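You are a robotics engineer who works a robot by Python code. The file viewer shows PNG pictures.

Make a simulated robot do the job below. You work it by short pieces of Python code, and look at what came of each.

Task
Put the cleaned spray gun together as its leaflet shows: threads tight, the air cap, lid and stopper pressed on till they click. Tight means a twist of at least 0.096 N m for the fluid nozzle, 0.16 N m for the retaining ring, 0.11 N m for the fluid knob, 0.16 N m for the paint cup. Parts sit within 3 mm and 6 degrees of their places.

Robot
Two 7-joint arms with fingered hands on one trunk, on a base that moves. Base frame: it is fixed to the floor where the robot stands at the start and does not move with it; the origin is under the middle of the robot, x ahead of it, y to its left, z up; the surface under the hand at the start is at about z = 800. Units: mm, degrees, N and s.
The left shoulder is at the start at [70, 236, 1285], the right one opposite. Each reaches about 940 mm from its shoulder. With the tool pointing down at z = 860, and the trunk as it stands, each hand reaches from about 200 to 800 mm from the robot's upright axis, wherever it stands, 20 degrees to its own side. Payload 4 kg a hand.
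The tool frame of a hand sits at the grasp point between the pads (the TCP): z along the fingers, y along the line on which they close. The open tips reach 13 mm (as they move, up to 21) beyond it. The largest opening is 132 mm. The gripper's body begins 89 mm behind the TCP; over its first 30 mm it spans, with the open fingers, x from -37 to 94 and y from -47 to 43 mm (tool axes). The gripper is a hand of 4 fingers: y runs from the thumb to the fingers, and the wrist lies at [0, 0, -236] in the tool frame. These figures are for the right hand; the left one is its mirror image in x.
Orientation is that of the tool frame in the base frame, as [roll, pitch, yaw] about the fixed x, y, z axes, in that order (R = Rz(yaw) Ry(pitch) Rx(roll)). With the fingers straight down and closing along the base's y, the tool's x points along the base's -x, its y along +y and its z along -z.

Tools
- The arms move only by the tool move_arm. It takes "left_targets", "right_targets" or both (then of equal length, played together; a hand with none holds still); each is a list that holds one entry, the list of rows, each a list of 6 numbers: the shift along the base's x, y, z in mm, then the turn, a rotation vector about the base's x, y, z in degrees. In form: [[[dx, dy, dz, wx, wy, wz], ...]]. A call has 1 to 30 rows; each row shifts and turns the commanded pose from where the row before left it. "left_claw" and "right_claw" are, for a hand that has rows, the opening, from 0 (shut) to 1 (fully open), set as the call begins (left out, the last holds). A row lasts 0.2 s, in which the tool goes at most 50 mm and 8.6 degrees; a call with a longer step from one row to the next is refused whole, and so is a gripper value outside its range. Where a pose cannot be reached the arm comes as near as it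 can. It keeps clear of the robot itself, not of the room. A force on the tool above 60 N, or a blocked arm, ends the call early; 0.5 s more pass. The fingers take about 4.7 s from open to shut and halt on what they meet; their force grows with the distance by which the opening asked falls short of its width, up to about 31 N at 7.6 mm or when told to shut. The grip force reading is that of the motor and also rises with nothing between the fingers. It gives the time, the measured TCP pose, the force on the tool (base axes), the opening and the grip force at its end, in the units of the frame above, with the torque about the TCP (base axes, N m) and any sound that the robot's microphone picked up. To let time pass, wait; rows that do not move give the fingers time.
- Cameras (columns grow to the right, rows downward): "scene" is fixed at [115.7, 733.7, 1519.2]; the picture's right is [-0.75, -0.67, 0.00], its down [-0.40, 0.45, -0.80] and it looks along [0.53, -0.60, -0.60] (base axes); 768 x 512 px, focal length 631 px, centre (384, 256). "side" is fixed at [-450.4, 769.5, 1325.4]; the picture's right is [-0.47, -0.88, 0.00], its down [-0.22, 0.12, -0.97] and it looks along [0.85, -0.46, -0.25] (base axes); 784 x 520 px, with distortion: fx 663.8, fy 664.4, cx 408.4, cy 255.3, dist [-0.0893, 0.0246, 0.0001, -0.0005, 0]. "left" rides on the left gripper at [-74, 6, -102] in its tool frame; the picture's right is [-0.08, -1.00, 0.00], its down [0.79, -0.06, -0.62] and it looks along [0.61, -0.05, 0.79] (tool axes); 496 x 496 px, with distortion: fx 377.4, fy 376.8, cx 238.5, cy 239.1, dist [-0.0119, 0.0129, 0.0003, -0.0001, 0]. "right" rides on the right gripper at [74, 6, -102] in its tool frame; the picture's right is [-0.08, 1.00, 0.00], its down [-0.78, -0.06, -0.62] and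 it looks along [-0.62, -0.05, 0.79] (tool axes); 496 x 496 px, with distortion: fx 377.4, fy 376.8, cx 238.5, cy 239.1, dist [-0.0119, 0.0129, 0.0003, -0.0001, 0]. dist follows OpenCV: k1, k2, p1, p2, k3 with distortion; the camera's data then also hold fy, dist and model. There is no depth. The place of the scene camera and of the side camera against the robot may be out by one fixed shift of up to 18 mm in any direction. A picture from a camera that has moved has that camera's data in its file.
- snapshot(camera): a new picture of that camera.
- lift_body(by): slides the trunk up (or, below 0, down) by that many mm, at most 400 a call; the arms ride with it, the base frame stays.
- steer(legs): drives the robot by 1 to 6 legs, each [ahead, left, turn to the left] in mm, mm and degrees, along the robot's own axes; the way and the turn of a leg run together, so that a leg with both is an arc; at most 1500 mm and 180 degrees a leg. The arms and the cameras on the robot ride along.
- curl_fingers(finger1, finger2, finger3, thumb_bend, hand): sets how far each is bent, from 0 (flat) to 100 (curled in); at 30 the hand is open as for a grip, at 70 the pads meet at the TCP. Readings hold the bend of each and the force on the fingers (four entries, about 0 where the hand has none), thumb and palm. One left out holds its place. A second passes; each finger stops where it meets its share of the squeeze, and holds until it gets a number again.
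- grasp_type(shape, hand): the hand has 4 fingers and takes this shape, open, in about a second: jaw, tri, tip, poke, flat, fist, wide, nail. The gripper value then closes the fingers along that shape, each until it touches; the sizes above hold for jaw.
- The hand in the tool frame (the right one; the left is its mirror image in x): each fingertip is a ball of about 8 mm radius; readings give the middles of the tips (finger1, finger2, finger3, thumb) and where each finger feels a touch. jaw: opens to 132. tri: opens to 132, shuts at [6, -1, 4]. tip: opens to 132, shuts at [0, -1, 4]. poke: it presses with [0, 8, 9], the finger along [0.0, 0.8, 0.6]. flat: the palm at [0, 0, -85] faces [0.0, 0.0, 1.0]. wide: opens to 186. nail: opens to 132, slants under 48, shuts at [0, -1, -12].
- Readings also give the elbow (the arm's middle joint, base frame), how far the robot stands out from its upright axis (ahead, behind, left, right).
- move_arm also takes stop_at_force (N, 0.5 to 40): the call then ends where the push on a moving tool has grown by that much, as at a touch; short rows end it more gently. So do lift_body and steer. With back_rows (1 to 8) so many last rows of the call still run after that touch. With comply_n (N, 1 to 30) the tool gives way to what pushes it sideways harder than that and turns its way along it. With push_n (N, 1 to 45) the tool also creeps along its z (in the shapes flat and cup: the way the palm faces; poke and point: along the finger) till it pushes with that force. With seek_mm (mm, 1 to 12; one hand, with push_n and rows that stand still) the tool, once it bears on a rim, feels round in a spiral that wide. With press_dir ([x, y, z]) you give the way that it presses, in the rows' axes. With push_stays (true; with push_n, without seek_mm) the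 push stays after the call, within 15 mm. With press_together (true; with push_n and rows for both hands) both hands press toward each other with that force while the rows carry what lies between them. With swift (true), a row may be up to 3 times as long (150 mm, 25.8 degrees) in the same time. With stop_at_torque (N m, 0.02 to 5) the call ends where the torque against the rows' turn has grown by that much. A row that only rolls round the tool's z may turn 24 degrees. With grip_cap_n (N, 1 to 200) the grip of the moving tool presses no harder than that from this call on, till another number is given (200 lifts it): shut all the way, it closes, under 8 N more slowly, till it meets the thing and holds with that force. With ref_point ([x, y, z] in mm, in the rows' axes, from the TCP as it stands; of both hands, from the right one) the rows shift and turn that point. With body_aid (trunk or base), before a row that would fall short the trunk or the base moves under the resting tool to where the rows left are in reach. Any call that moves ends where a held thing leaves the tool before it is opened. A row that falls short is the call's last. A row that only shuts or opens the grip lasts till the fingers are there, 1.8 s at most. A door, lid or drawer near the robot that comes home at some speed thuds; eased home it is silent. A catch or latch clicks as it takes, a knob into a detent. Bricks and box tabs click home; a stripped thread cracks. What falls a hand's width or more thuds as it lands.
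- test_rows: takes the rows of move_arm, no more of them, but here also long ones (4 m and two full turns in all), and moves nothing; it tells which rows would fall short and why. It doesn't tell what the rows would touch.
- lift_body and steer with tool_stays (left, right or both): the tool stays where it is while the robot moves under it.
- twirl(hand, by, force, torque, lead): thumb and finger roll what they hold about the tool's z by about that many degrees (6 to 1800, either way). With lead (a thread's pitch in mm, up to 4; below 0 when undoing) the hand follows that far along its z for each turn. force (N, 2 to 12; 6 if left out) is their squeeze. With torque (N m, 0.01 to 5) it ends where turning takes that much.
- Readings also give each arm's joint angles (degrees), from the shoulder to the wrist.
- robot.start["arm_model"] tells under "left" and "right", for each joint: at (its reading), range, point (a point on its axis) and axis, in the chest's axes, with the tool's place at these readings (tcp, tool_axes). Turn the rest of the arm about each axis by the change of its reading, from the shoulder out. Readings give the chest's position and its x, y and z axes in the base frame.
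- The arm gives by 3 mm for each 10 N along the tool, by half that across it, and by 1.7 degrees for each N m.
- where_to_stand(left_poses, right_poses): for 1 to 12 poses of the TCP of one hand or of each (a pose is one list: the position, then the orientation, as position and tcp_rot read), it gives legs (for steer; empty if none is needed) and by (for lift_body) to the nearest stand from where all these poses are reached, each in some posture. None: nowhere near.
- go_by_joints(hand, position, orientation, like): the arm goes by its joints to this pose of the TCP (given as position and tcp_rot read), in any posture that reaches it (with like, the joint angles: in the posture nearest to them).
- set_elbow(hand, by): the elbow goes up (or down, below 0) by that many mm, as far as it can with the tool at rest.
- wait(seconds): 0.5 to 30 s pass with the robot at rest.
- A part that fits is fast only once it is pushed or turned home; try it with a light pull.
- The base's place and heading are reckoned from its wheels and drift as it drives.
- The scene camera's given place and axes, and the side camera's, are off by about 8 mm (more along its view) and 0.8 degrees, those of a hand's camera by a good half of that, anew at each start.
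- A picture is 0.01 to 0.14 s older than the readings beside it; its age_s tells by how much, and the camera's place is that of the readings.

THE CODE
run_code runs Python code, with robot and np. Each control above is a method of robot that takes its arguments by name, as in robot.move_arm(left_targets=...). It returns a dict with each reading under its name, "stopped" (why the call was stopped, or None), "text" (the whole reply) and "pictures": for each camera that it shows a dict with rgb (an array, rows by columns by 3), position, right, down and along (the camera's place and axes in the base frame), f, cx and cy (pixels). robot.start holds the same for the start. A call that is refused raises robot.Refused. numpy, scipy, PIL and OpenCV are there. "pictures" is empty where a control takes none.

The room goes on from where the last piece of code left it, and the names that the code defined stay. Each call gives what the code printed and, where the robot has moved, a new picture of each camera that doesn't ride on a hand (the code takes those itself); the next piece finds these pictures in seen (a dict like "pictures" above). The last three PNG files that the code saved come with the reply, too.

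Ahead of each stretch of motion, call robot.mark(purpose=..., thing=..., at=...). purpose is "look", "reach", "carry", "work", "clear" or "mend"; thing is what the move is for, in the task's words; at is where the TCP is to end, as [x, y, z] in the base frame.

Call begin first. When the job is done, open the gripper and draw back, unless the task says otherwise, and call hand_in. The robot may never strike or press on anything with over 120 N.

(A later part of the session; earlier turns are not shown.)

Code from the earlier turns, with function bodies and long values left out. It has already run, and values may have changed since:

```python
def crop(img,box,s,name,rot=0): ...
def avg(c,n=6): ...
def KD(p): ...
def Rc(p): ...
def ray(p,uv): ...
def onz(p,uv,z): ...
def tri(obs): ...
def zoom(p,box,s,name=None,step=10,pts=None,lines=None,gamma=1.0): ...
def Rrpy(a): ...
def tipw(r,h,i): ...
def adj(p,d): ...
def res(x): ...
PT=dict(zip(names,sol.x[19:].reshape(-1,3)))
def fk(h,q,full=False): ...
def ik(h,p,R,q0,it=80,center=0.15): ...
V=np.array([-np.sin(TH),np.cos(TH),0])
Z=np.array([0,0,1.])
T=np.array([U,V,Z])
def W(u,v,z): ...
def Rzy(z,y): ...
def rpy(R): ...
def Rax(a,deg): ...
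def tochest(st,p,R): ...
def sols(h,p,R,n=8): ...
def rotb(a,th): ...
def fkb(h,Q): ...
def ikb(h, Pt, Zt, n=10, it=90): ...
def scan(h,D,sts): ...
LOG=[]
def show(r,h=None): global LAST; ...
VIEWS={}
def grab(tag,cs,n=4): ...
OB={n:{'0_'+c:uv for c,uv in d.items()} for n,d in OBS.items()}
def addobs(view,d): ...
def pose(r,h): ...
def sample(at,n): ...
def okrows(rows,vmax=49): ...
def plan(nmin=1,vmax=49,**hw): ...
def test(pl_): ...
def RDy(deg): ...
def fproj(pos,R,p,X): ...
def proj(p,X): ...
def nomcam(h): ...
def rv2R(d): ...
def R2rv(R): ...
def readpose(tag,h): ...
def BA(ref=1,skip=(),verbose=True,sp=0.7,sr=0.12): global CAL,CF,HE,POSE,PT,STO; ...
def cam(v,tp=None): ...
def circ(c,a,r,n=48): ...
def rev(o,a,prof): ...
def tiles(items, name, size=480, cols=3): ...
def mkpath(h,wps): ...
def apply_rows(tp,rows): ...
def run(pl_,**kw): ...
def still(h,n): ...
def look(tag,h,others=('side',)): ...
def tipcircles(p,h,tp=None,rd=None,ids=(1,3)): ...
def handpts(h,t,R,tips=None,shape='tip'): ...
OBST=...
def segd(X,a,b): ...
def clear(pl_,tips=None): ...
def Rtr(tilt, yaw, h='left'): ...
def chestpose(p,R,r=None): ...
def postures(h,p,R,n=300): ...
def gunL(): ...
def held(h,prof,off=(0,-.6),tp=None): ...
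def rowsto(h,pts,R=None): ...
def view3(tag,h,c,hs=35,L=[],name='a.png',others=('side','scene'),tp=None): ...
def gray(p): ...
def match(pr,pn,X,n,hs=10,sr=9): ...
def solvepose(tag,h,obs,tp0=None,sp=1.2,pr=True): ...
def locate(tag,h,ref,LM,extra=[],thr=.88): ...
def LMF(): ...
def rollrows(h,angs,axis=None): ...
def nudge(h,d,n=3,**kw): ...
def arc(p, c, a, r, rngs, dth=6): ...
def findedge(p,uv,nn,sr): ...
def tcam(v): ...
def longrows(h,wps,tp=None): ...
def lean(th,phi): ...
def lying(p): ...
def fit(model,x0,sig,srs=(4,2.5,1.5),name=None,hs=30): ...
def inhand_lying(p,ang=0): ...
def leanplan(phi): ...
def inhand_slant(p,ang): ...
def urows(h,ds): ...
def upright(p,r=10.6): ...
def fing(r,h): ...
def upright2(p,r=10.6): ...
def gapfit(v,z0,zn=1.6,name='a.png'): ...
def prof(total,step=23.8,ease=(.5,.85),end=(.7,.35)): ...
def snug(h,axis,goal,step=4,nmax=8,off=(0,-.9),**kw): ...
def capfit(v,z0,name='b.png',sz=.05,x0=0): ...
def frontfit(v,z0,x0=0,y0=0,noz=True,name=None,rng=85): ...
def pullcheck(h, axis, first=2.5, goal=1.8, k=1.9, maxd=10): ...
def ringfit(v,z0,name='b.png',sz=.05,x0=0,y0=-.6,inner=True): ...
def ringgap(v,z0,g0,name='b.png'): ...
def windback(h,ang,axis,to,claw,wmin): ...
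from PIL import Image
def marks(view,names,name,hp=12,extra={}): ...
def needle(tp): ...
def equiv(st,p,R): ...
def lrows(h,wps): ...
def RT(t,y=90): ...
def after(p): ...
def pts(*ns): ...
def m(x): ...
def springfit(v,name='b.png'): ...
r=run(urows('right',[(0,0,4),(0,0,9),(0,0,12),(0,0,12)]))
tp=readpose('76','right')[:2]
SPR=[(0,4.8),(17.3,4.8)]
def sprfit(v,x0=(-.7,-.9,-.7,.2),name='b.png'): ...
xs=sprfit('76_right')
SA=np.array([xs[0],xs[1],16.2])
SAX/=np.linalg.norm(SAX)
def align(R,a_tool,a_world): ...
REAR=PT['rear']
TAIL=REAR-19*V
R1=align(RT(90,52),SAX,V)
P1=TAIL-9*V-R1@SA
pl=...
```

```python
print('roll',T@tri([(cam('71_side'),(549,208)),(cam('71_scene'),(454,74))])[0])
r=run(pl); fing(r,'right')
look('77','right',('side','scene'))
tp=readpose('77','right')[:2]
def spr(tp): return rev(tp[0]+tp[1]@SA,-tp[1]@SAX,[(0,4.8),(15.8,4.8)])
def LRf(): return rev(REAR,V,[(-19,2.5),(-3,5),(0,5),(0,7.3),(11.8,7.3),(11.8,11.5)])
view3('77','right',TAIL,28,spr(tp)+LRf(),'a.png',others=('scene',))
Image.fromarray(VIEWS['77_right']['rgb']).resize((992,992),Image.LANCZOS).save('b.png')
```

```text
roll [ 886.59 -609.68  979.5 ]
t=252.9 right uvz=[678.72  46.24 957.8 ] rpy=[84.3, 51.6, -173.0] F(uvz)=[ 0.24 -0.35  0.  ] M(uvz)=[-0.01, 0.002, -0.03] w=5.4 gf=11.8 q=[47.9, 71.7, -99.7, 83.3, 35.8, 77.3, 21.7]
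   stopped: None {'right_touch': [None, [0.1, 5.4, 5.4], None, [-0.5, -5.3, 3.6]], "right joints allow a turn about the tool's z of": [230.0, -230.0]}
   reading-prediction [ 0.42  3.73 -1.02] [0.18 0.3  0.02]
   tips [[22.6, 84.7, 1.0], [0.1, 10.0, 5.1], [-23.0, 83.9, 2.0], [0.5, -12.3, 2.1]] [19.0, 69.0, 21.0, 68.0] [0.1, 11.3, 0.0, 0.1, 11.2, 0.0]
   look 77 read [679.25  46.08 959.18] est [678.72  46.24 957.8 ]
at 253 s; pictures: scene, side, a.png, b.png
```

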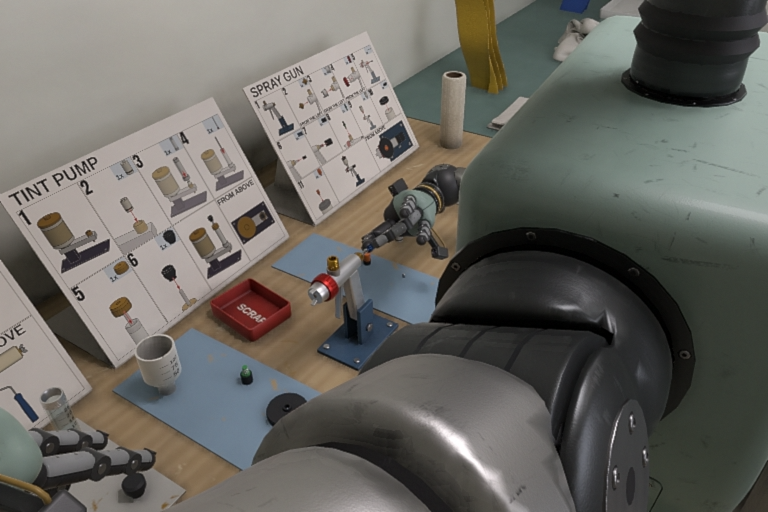

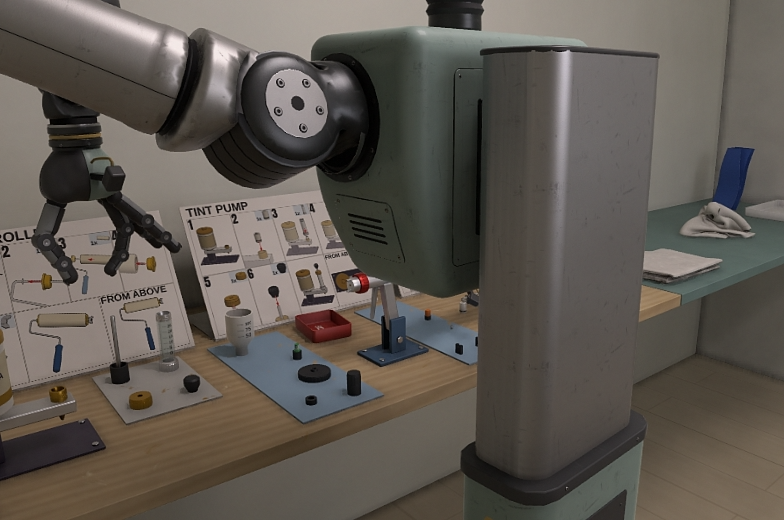

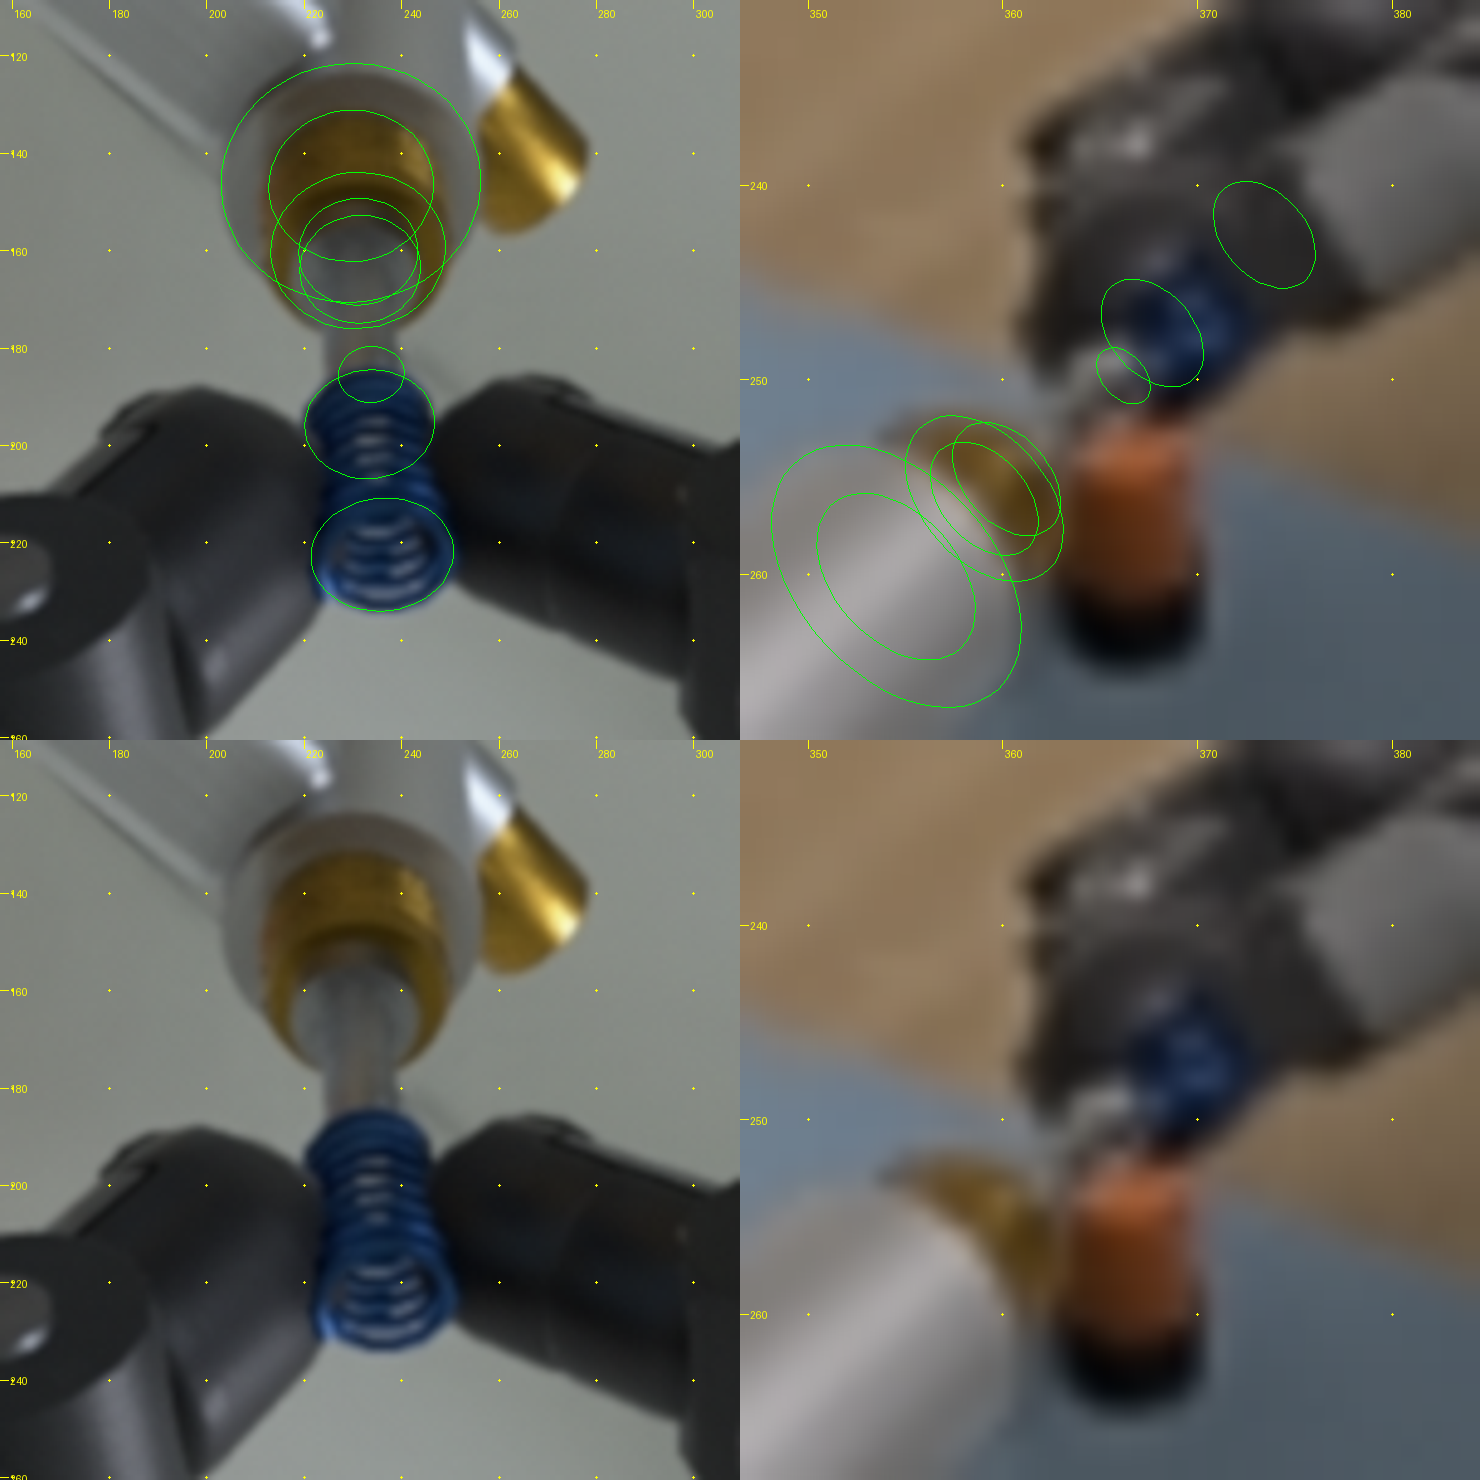

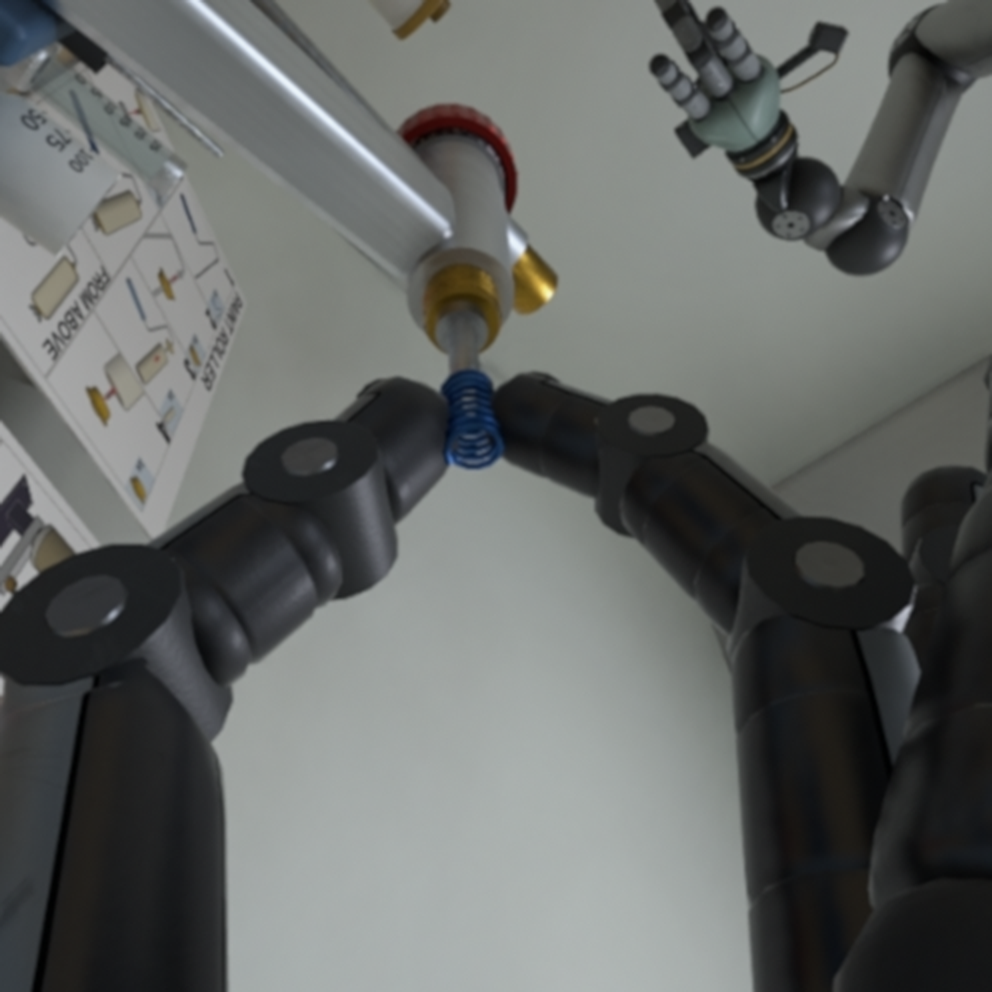

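```python
def rearfit(v,name='b.png',tp=None,collar=True):
    p=cam(v,tp); o0=T@REAR
    def m(x):
        o=W(*x[:3]); n=o+W(x[3],0,x[4])
        L=[(p,o+11.8*V,V,11.5,[(-100,100)]),(p,o+11.8*V,V,x[5],[(-85,85)]),(p,o,V,x[5],[(-150,-95),(95,150)])]
        if collar: L+=[(p,n-3*V,V,x[6],[(-135,-90),(90,135)]),(p,n,V,x[6],[(-80,80)])]+[(p,n-s*V,V,x[7],[(-90,-90),(90,90)]) for s in (13,14,15,16,17)]
        return L
    x=fit(m,list(o0)+[0,0,7.6,5.1,2.6],[1.5,.7,1.5,.7,.7,.3,.2,.2],srs=(3,2,1.5),name=name,hs=22); return x
x=rearfit('77_right')
tail=W(x[0]+x[3],x[1]-19,x[2]+x[4]); print('tail - spring front',T@(tail-(tp[0]+tp[1]@SA)), 'axis',T@tp[1]@SAX)
```

```text
fit [679.59  86.69 960.27   0.29  -0.22   7.75   5.31   2.74] sd [0.2  0.6  0.25 0.16 0.16 0.08 0.1  0.13] rms 0.31 [30, 29, 20, 11, 24, 2, 2, 2, 2, 2]
tail - spring front [-0.25  5.43 -0.26] axis [0. 1. 0.]
at 253 s; pictures: b.png
```

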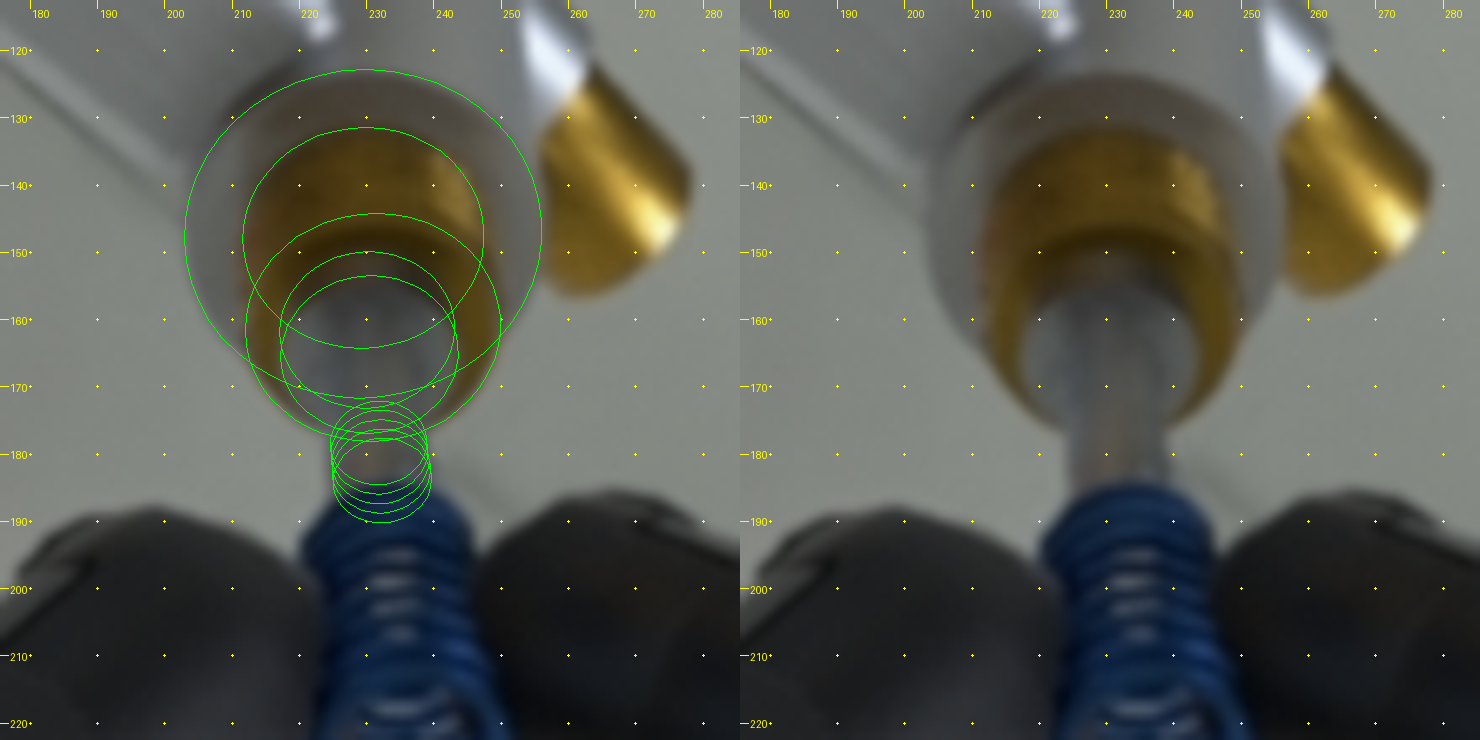

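```python
robot.mark(purpose='work',thing='spring',at=list(map(float,tp[0]+21*V)))
r=run(urows('right',[(-.1,1.2,-.15),(0,1.5,-.1),(0,1.3,0)]+[(0,1.1,0)]*6),stop_at_force=3)
look('78','right',('scene',))
tp=readpose('78','right')[:2]
view3('78','right',TAIL,24,spr(tp)+LRf(),'a.png',others=('scene',))
```

```text
t=255.0 right uvz=[679.67  51.56 956.1 ] rpy=[84.3, 51.6, -173.0] F(uvz)=[ 0.25 -1.98  0.1 ] M(uvz)=[0.033, 0.014, 0.01] w=5.5 gf=11.7 q=[48.1, 71.2, -100.2, 83.4, 35.4, 76.7, 21.0]
   stopped: stopped in row 8 (right hand): the force on the tool changed by as much as was asked; the commanded pose now lies on the row's line, as far along as the tool got {'right_touch': [None, [-0.2, 4.1, 4.8], None, [-0.3, -4.3, 3.3]], "right joints allow a turn about the tool's z of": [230.0, -220.0], 'stopped in row 8 (right hand)': "the force on the tool changed by as much as was asked; the commanded pose now lies on the row's line, as far along as the tool got"}
   reading-prediction [ 1.06 -5.29 -1.45] [0. 0. 0.]
   look 78 read [679.73  51.27 956.09] est [679.67  51.56 956.1 ]
at 255 s; pictures: scene, side, a.png
```

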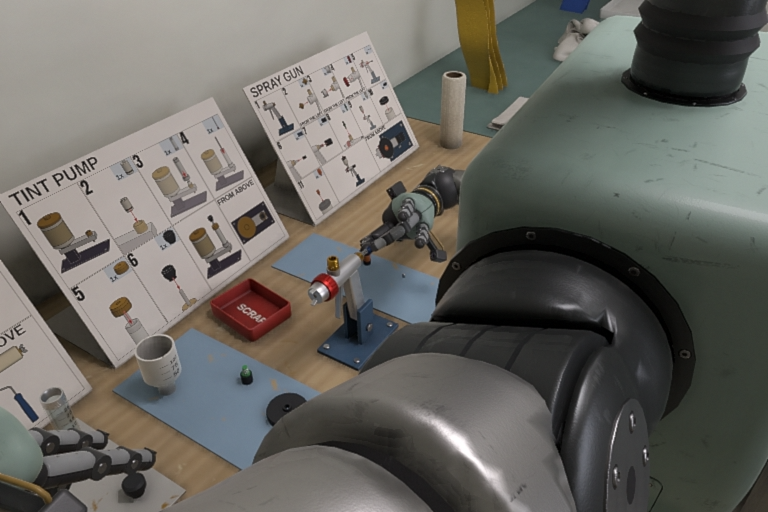

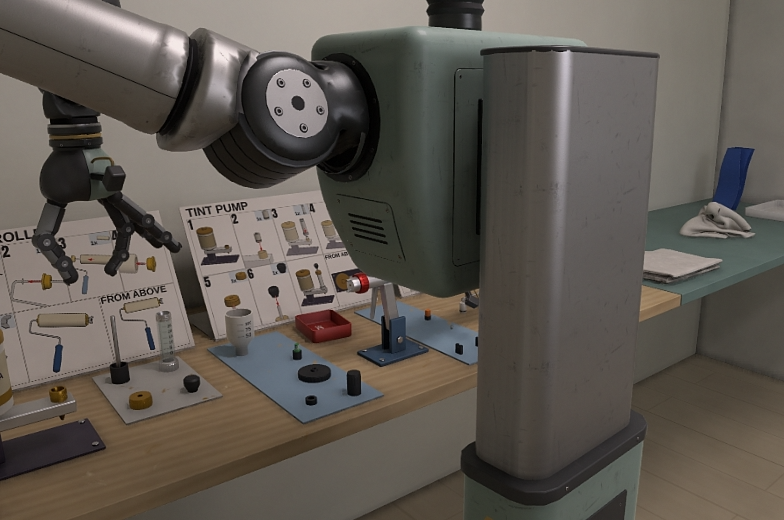

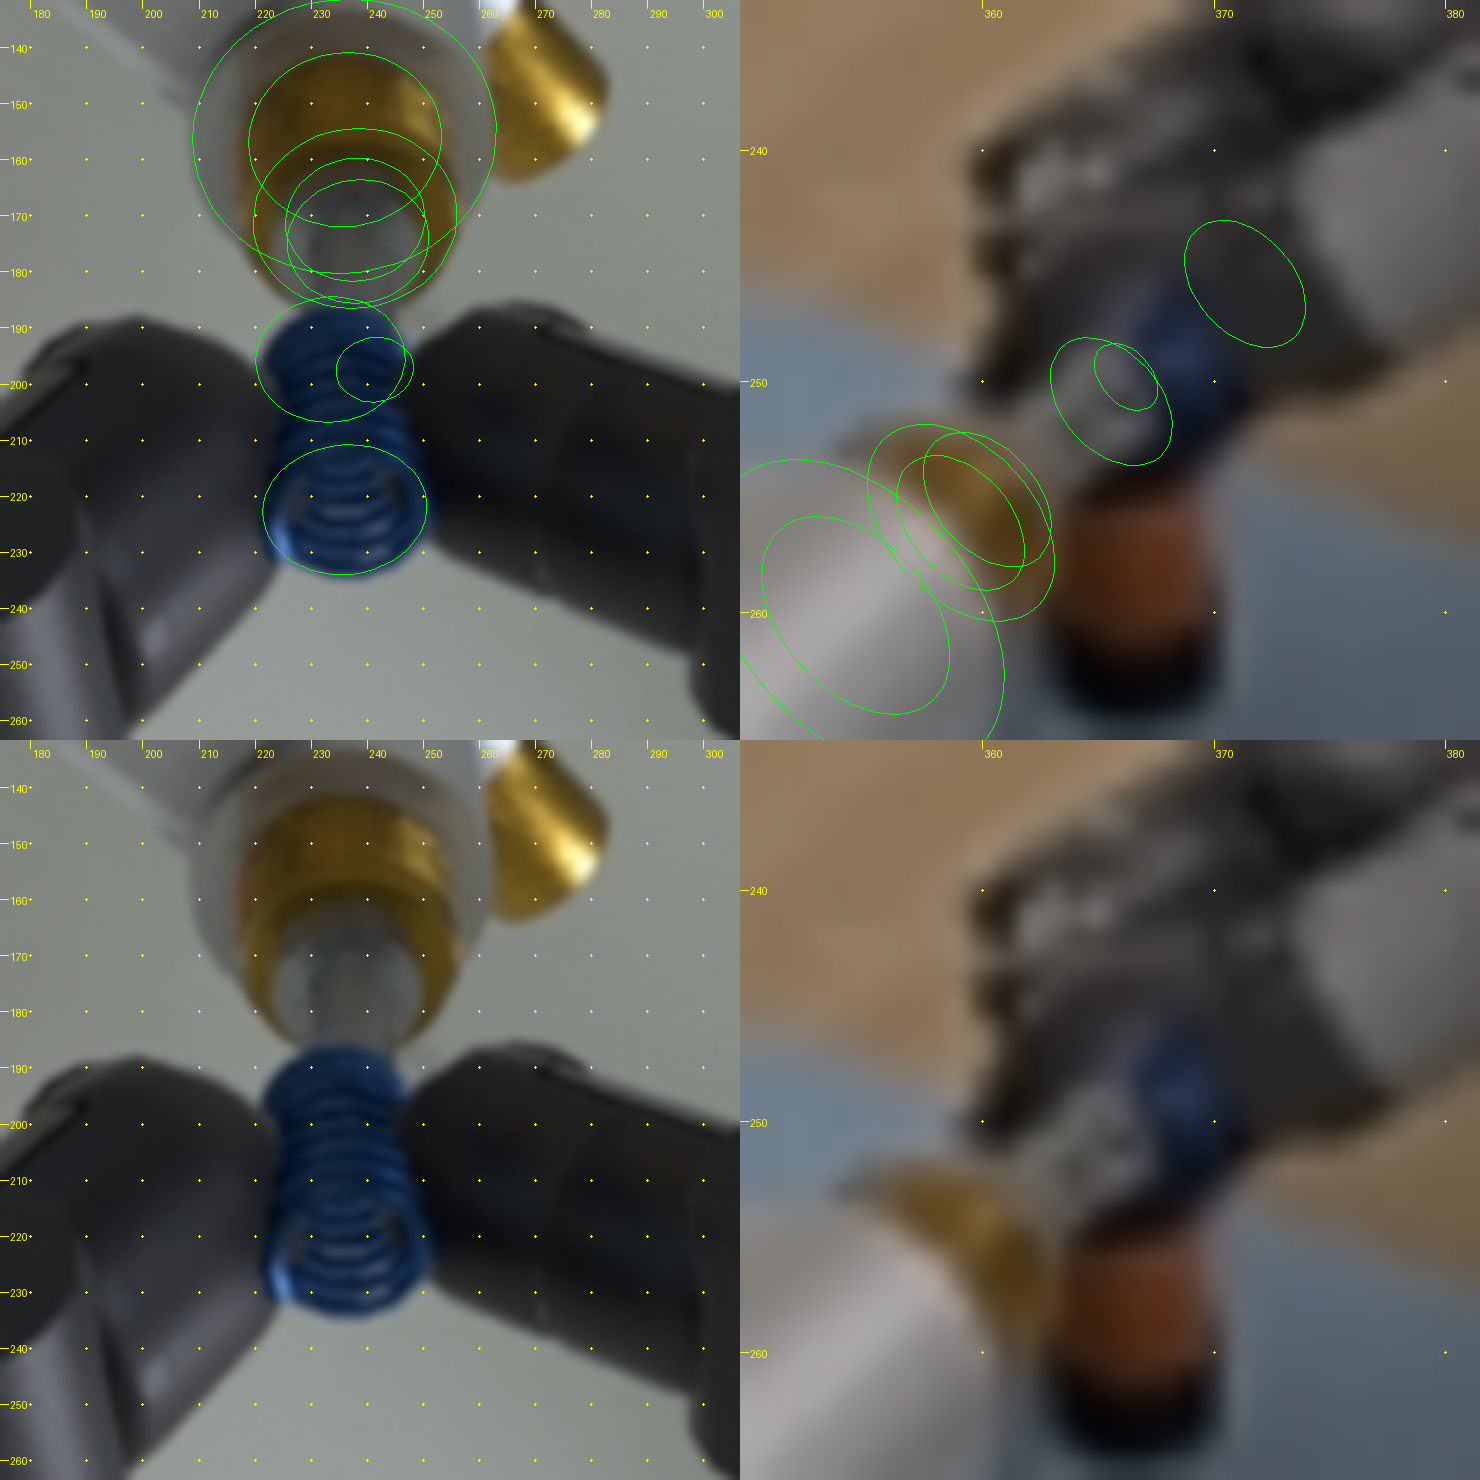

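```python
def rearfit(v,name='b.png',tp=None,collar=True,ss=(13,14,15,16,17)):
    p=cam(v,tp); o0=T@REAR
    def m(x):
        o=W(*x[:3]); n=o+W(x[3],0,x[4])
        L=[(p,o+11.8*V,V,11.5,[(-100,100)]),(p,o+11.8*V,V,x[5],[(-85,85)]),(p,o,V,x[5],[(-140,-95),(95,140)])]
        if collar: L+=[(p,n-3*V,V,x[6],[(-135,-90),(90,135)]),(p,n,V,x[6],[(-80,80)])]+[(p,n-s*V,V,x[7],[(-90,-90),(90,90)]) for s in ss]
        return L
    x=fit(m,list(o0)+[0,0,7.75,5.3,2.7],[1.5,.7,1.5,.7,.7,.1,.1,.1],srs=(3,2,1.5),name=name,hs=22); return x
x=rearfit('78_right',ss=())
xs=sprfit('78_right',(-1.5,-.4,-1.3,0),'c.png'); SA=np.array([xs[0],xs[1],16.2]); SAX=SA-[xs[2],xs[3],.4]; SAX/=np.linalg.norm(SAX); print(SAX)
tail=W(x[0]+x[3],x[1]-19,x[2]+x[4]); print('tail - spring front',T@(tail-(tp[0]+tp[1]@SA)), 'axis',T@tp[1]@SAX, 'pinch pt',T@(tail-(tp[0]+tp[1]@(SA-12*SAX))))
for r_ in LOG[-6:]: print(r_['t'],r_['chest position'],r_['robot x, y, heading'],r_['trunk travel left (down, up)'],r_['chest axes'][2])
```

```text
fit [679.85  86.9  960.18   0.32  -0.28   7.75   5.33   2.7 ] sd [0.2  0.59 0.25 0.16 0.15 0.07 0.08 0.1 ] rms 0.3 [31, 27, 16, 11, 23]
fit [-1.73 -0.56 -1.3   0.23] sd [0.14 0.14 0.15 0.12] rms 0.28 [28, 31]
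[-0.03 -0.05  1.  ]
tail - spring front [-0.7   0.49  1.8 ] axis [0.03 1.   0.05] pinch pt [-0.3  12.47  2.42]
244.4 [175.7, 335.4, 1283.9] [168.6, 327.0, 14.1] [-764.0, 176.0] [0.0028, 0.0025, 1.0]
245.4 [175.6, 335.3, 1283.9] [168.6, 327.0, 14.1] [-764.0, 176.0] [0.0027, 0.0023, 1.0]
247.1 [175.6, 335.3, 1283.9] [168.6, 327.0, 14.1] [-764.0, 176.0] [0.0027, 0.0023, 1.0]
248.4 [175.5, 335.1, 1283.9] [168.6, 326.9, 14.1] [-764.0, 176.0] [0.0026, 0.0022, 1.0]
252.9 [175.6, 332.3, 1282.4] [168.6, 327.0, 14.1] [-764.0, 176.0] [0.0022, 0.0002, 1.0]
255.0 [175.7, 331.9, 1282.4] [168.6, 326.9, 14.1] [-763.0, 177.0] [0.0022, -0.0002, 1.0]
at 255 s; pictures: b.png, c.png
```

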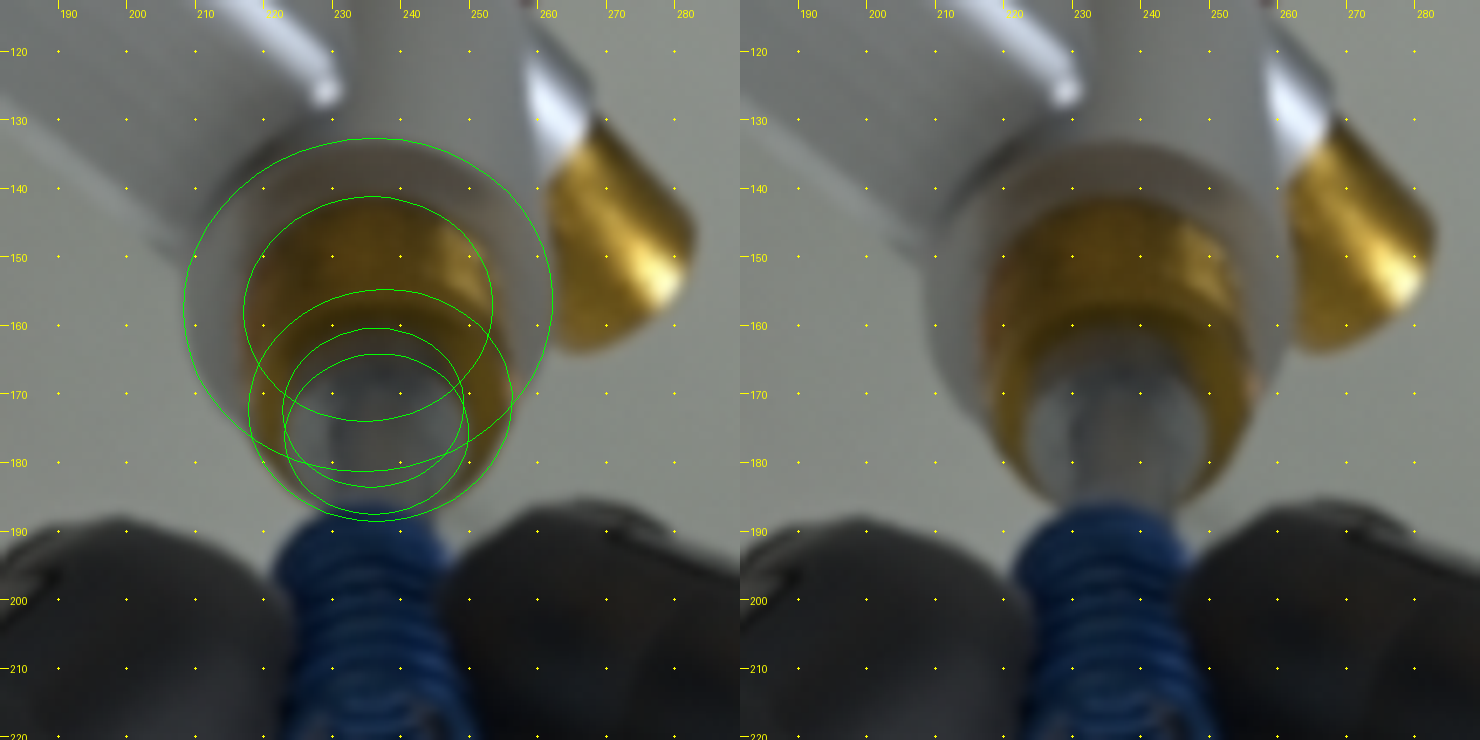

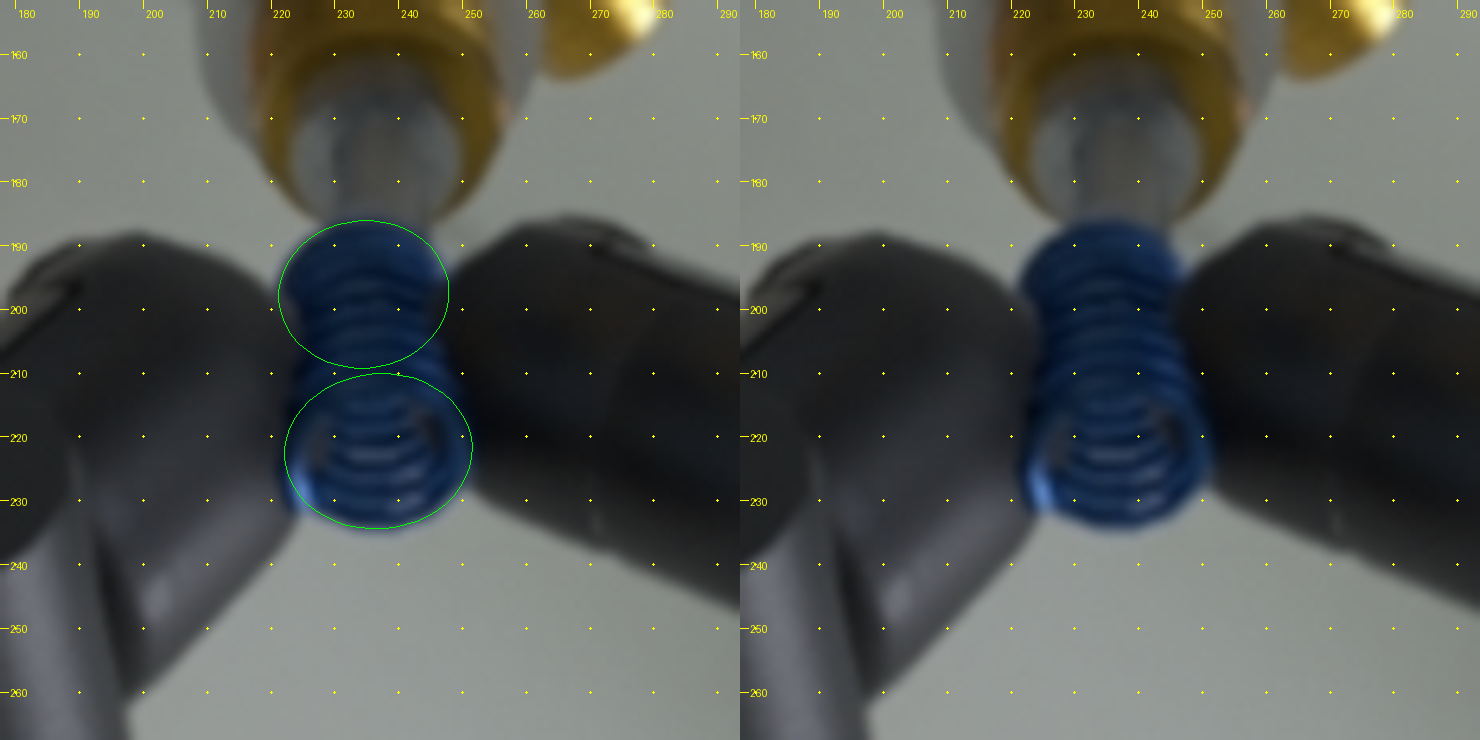

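```python
def sprstate(tag):
    global SA,SAX
    tp=readpose(tag,'right')[:2]
    x=rearfit(tag+'_right',ss=(),name=None)
    xs=sprfit(tag+'_right',(-1.5,-.4,-1.3,0),'c.png'); SA=np.array([xs[0],xs[1],16.2]); SAX=SA-[xs[2],xs[3],.4]; SAX/=np.linalg.norm(SAX)
    tail=W(x[0]+x[3],x[1]-19,x[2]+x[4]); d=T@(tail-(tp[0]+tp[1]@SA))
    print('tail - spring front',d, 'axis',T@tp[1]@SAX, 'pinch pt',T@(tail-(tp[0]+tp[1]@(SA-12*SAX)))); return d
r=run(urows('right',[(0,-1.3,.3),(-.5,-.2,1.5),(0,0,0),(0,0,0)]))
look('79','right',()); d=sprstate('79')
```

```text
t=256.0 right uvz=[679.71  51.75 959.8 ] rpy=[84.3, 51.6, -173.0] F(uvz)=[-0.39  0.68 -0.9 ] M(uvz)=[-0.027, -0.036, 0.01] w=5.5 gf=12.0 q=[48.6, 71.6, -100.4, 83.9, 35.1, 76.6, 21.0]
   stopped: None {'left_mean force': [-0.24, -0.33, -0.03], 'right_mean force': [0.01, -0.13, 0.01], 'right_touch': [None, [0.6, 5.3, 4.9], None, [0.4, -6.0, 4.1]], "right joints allow a turn about the tool's z of": [230.0, -220.0]}
   reading-prediction [0.54 1.7  1.9 ] [0. 0. 0.]
   look 79 read [679.36  51.09 959.65] est [679.23  50.23 958.09]
fit [679.27  86.92 960.55   0.28  -0.24   7.75   5.32   2.7 ] sd [0.2  0.59 0.24 0.16 0.16 0.07 0.07 0.1 ] rms 0.29 [29, 27, 16, 11, 21]
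fit [-0.97 -0.85 -1.36  0.37] sd [0.13 0.12 0.15 0.12] rms 0.24 [29, 32]
tail - spring front [-0.72  0.66 -0.58] axis [ 0.02  1.   -0.01] pinch pt [-0.44 12.66 -0.64]
at 256 s; pictures: scene, side, c.png
```

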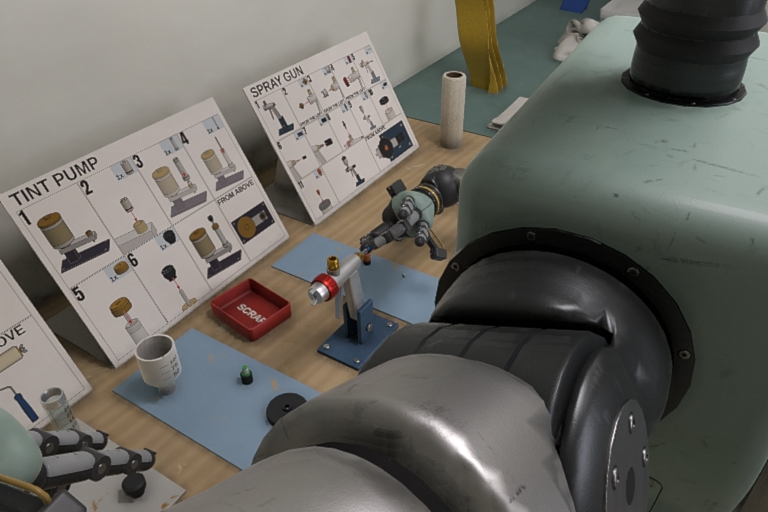

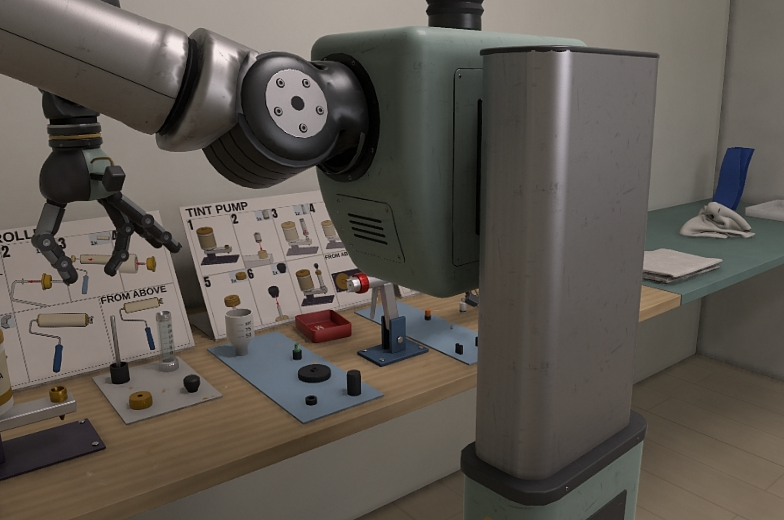

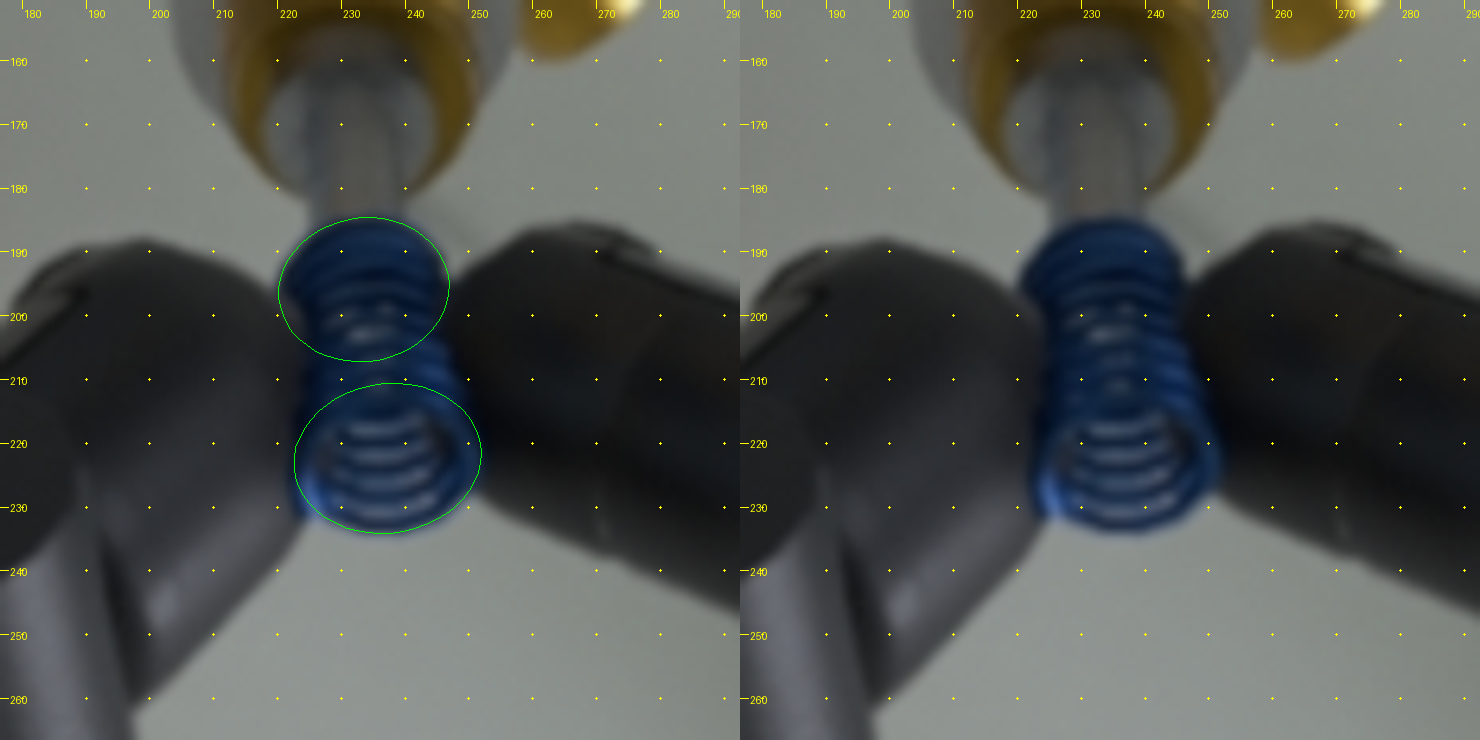

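```python
r=run(urows('right',[(-.45,.5,0),(0,.8,0),(0,.9,0),(0,1,0),(0,1.1,0),(0,1.2,0),(0,1.2,0)]),stop_at_force=3)
look('80','right',()); d=sprstate('80')
```

```text
t=257.7 right uvz=[677.51  57.03 959.3 ] rpy=[84.3, 51.6, -173.0] F(uvz)=[0.13 0.18 0.1 ] M(uvz)=[-0.028, 0.015, 0.01] w=5.5 gf=11.9 q=[49.8, 71.7, -101.8, 85.0, 34.3, 75.6, 20.0]
   stopped: None {'right_touch': [None, [-0.4, 5.3, 4.4], None, [-0.5, -4.9, 3.7]], "right joints allow a turn about the tool's z of": [230.0, -220.0]}
   reading-prediction [-1.27  0.1   1.21] [0. 0. 0.]
   look 80 read [677.87  56.45 959.73] est [678.65  56.94 958.21]
fit [679.29  86.84 960.73  -0.19  -0.08   7.74   5.35   2.7 ] sd [0.2  0.57 0.24 0.14 0.15 0.07 0.07 0.1 ] rms 0.29 [30, 28, 16, 12, 25]
fit [-1.2  -0.95 -1.28  0.37] sd [0.13 0.12 0.15 0.12] rms 0.22 [27, 32]
tail - spring front [ 0.1  -4.78 -0.43] axis [0.04 1.   0.01] pinch pt [ 0.58  7.21 -0.37]
at 258 s; pictures: scene, side, c.png
```

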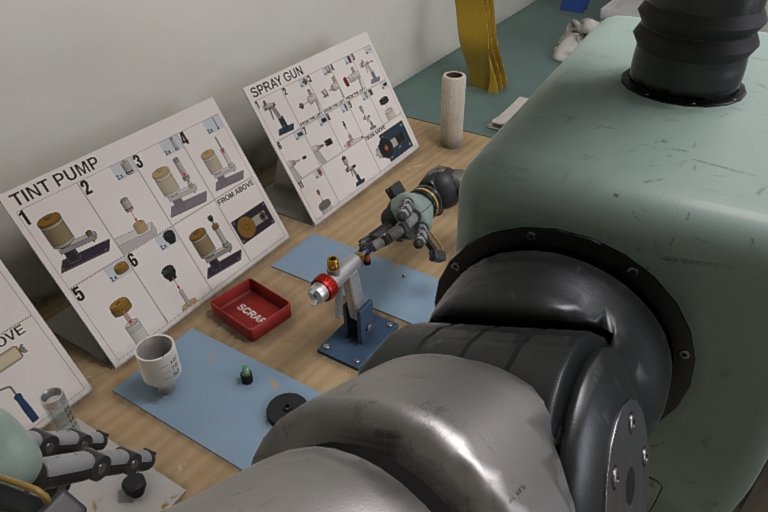

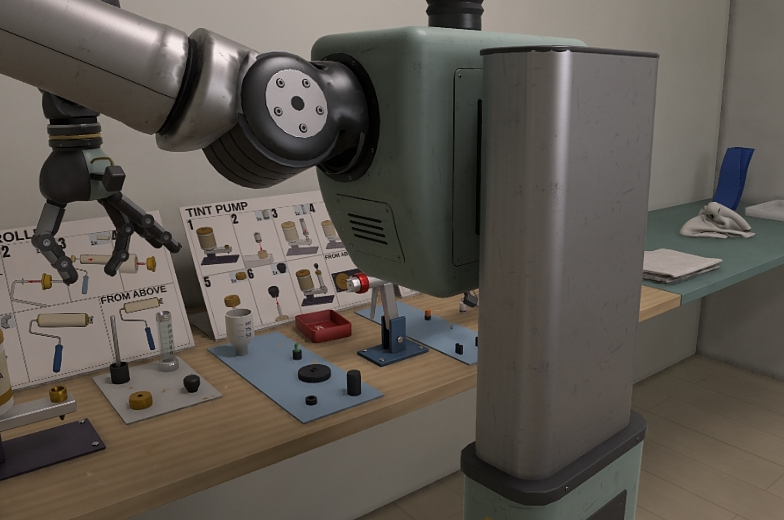

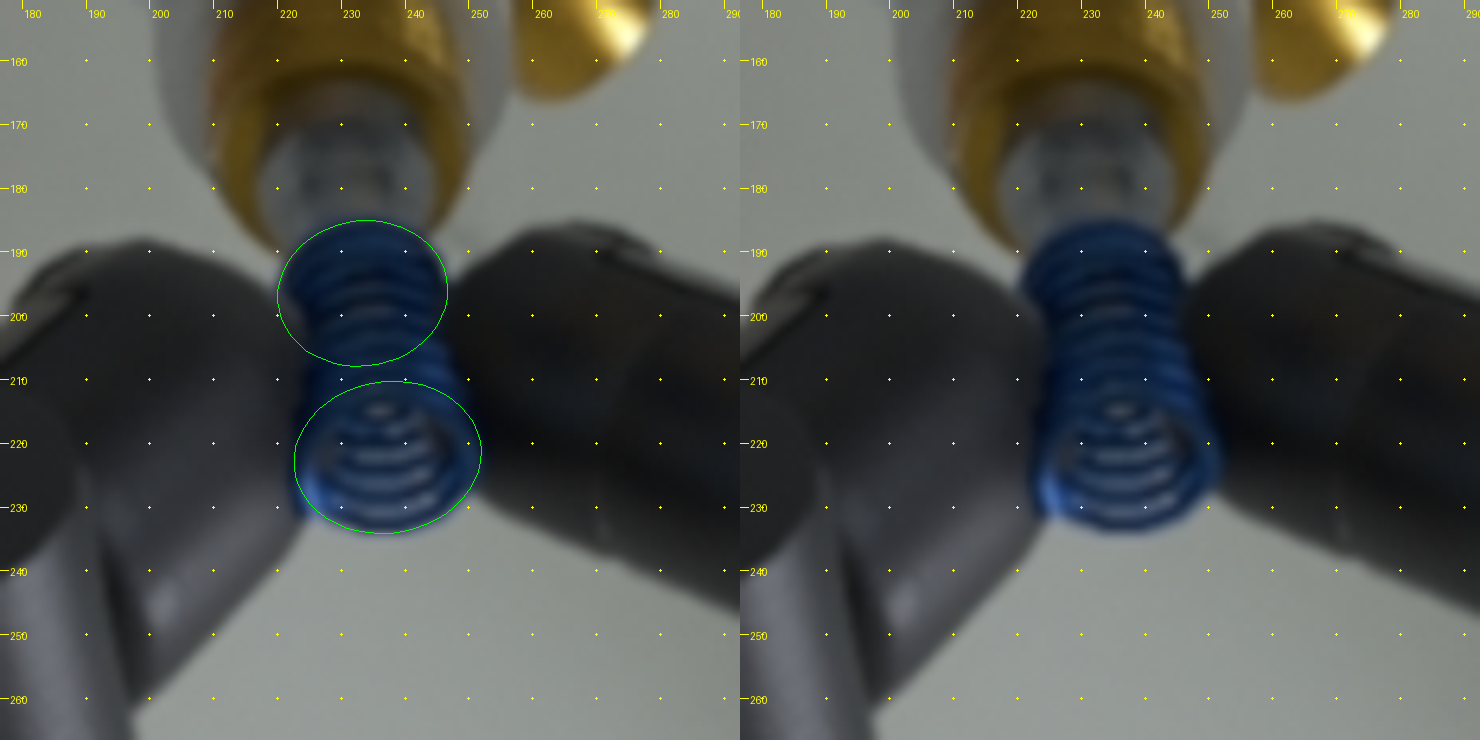

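```python
r=run(urows('right',[(.2,1.5,-.1),(.1,2.5,-.1),(0,2.5,0),(0,2,0),(0,1.3,0)]+[(0,.9,0)]*7),stop_at_force=3)
look('81','right',('scene',)); fing(r,'right')
tp=readpose('81','right')[:2]; x=rearfit('81_right',collar=False,name=None)
print('collar - spring front',T@(W(x[0],x[1]-3,x[2])-(tp[0]+tp[1]@SA)))
view3('81','right',TAIL+8*V,24,spr(tp)+LRf(),'a.png',others=('scene',))
```

```text
t=259.5 right uvz=[679.53  66.01 959.  ] rpy=[84.3, 51.6, -173.0] F(uvz)=[ 0.03 -0.41  1.2 ] M(uvz)=[0.028, -0.015, -0.02] w=5.5 gf=11.8 q=[51.2, 71.3, -103.3, 86.2, 33.1, 74.1, 18.6]
   stopped: stopped in row 7 (right hand): the force on the tool changed by as much as was asked; the commanded pose now lies on the row's line, as far along as the tool got {'right_touch': [None, [0.4, 5.1, 5.6], None, [0.0, -5.0, 4.5]], "right joints allow a turn about the tool's z of": [230.0, -220.0], 'stopped in row 7 (right hand)': "the force on the tool changed by as much as was asked; the commanded pose now lies on the row's line, as far along as the tool got"}
   reading-prediction [ 0.58 -7.03  0.99] [0. 0. 0.]
   look 81 read [678.87  65.93 959.55] est [679.53  66.01 959.  ]
   tips [[22.6, 84.7, 1.0], [0.1, 10.0, 5.1], [-23.0, 83.9, 2.0], [0.5, -12.3, 2.1]] [19.0, 69.0, 21.0, 68.0] [0.0, 11.7, 0.0, 0.0, 11.9, 0.1]
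fit [678.77  86.89 959.71   0.     0.     7.68   5.3    2.7 ] sd [0.24 0.58 0.27 0.7  0.7  0.08 0.1  0.1 ] rms 0.39 [20, 8, 14]
collar - spring front [-1.23  1.78 -1.21]
at 259 s; pictures: scene, side, a.png
```

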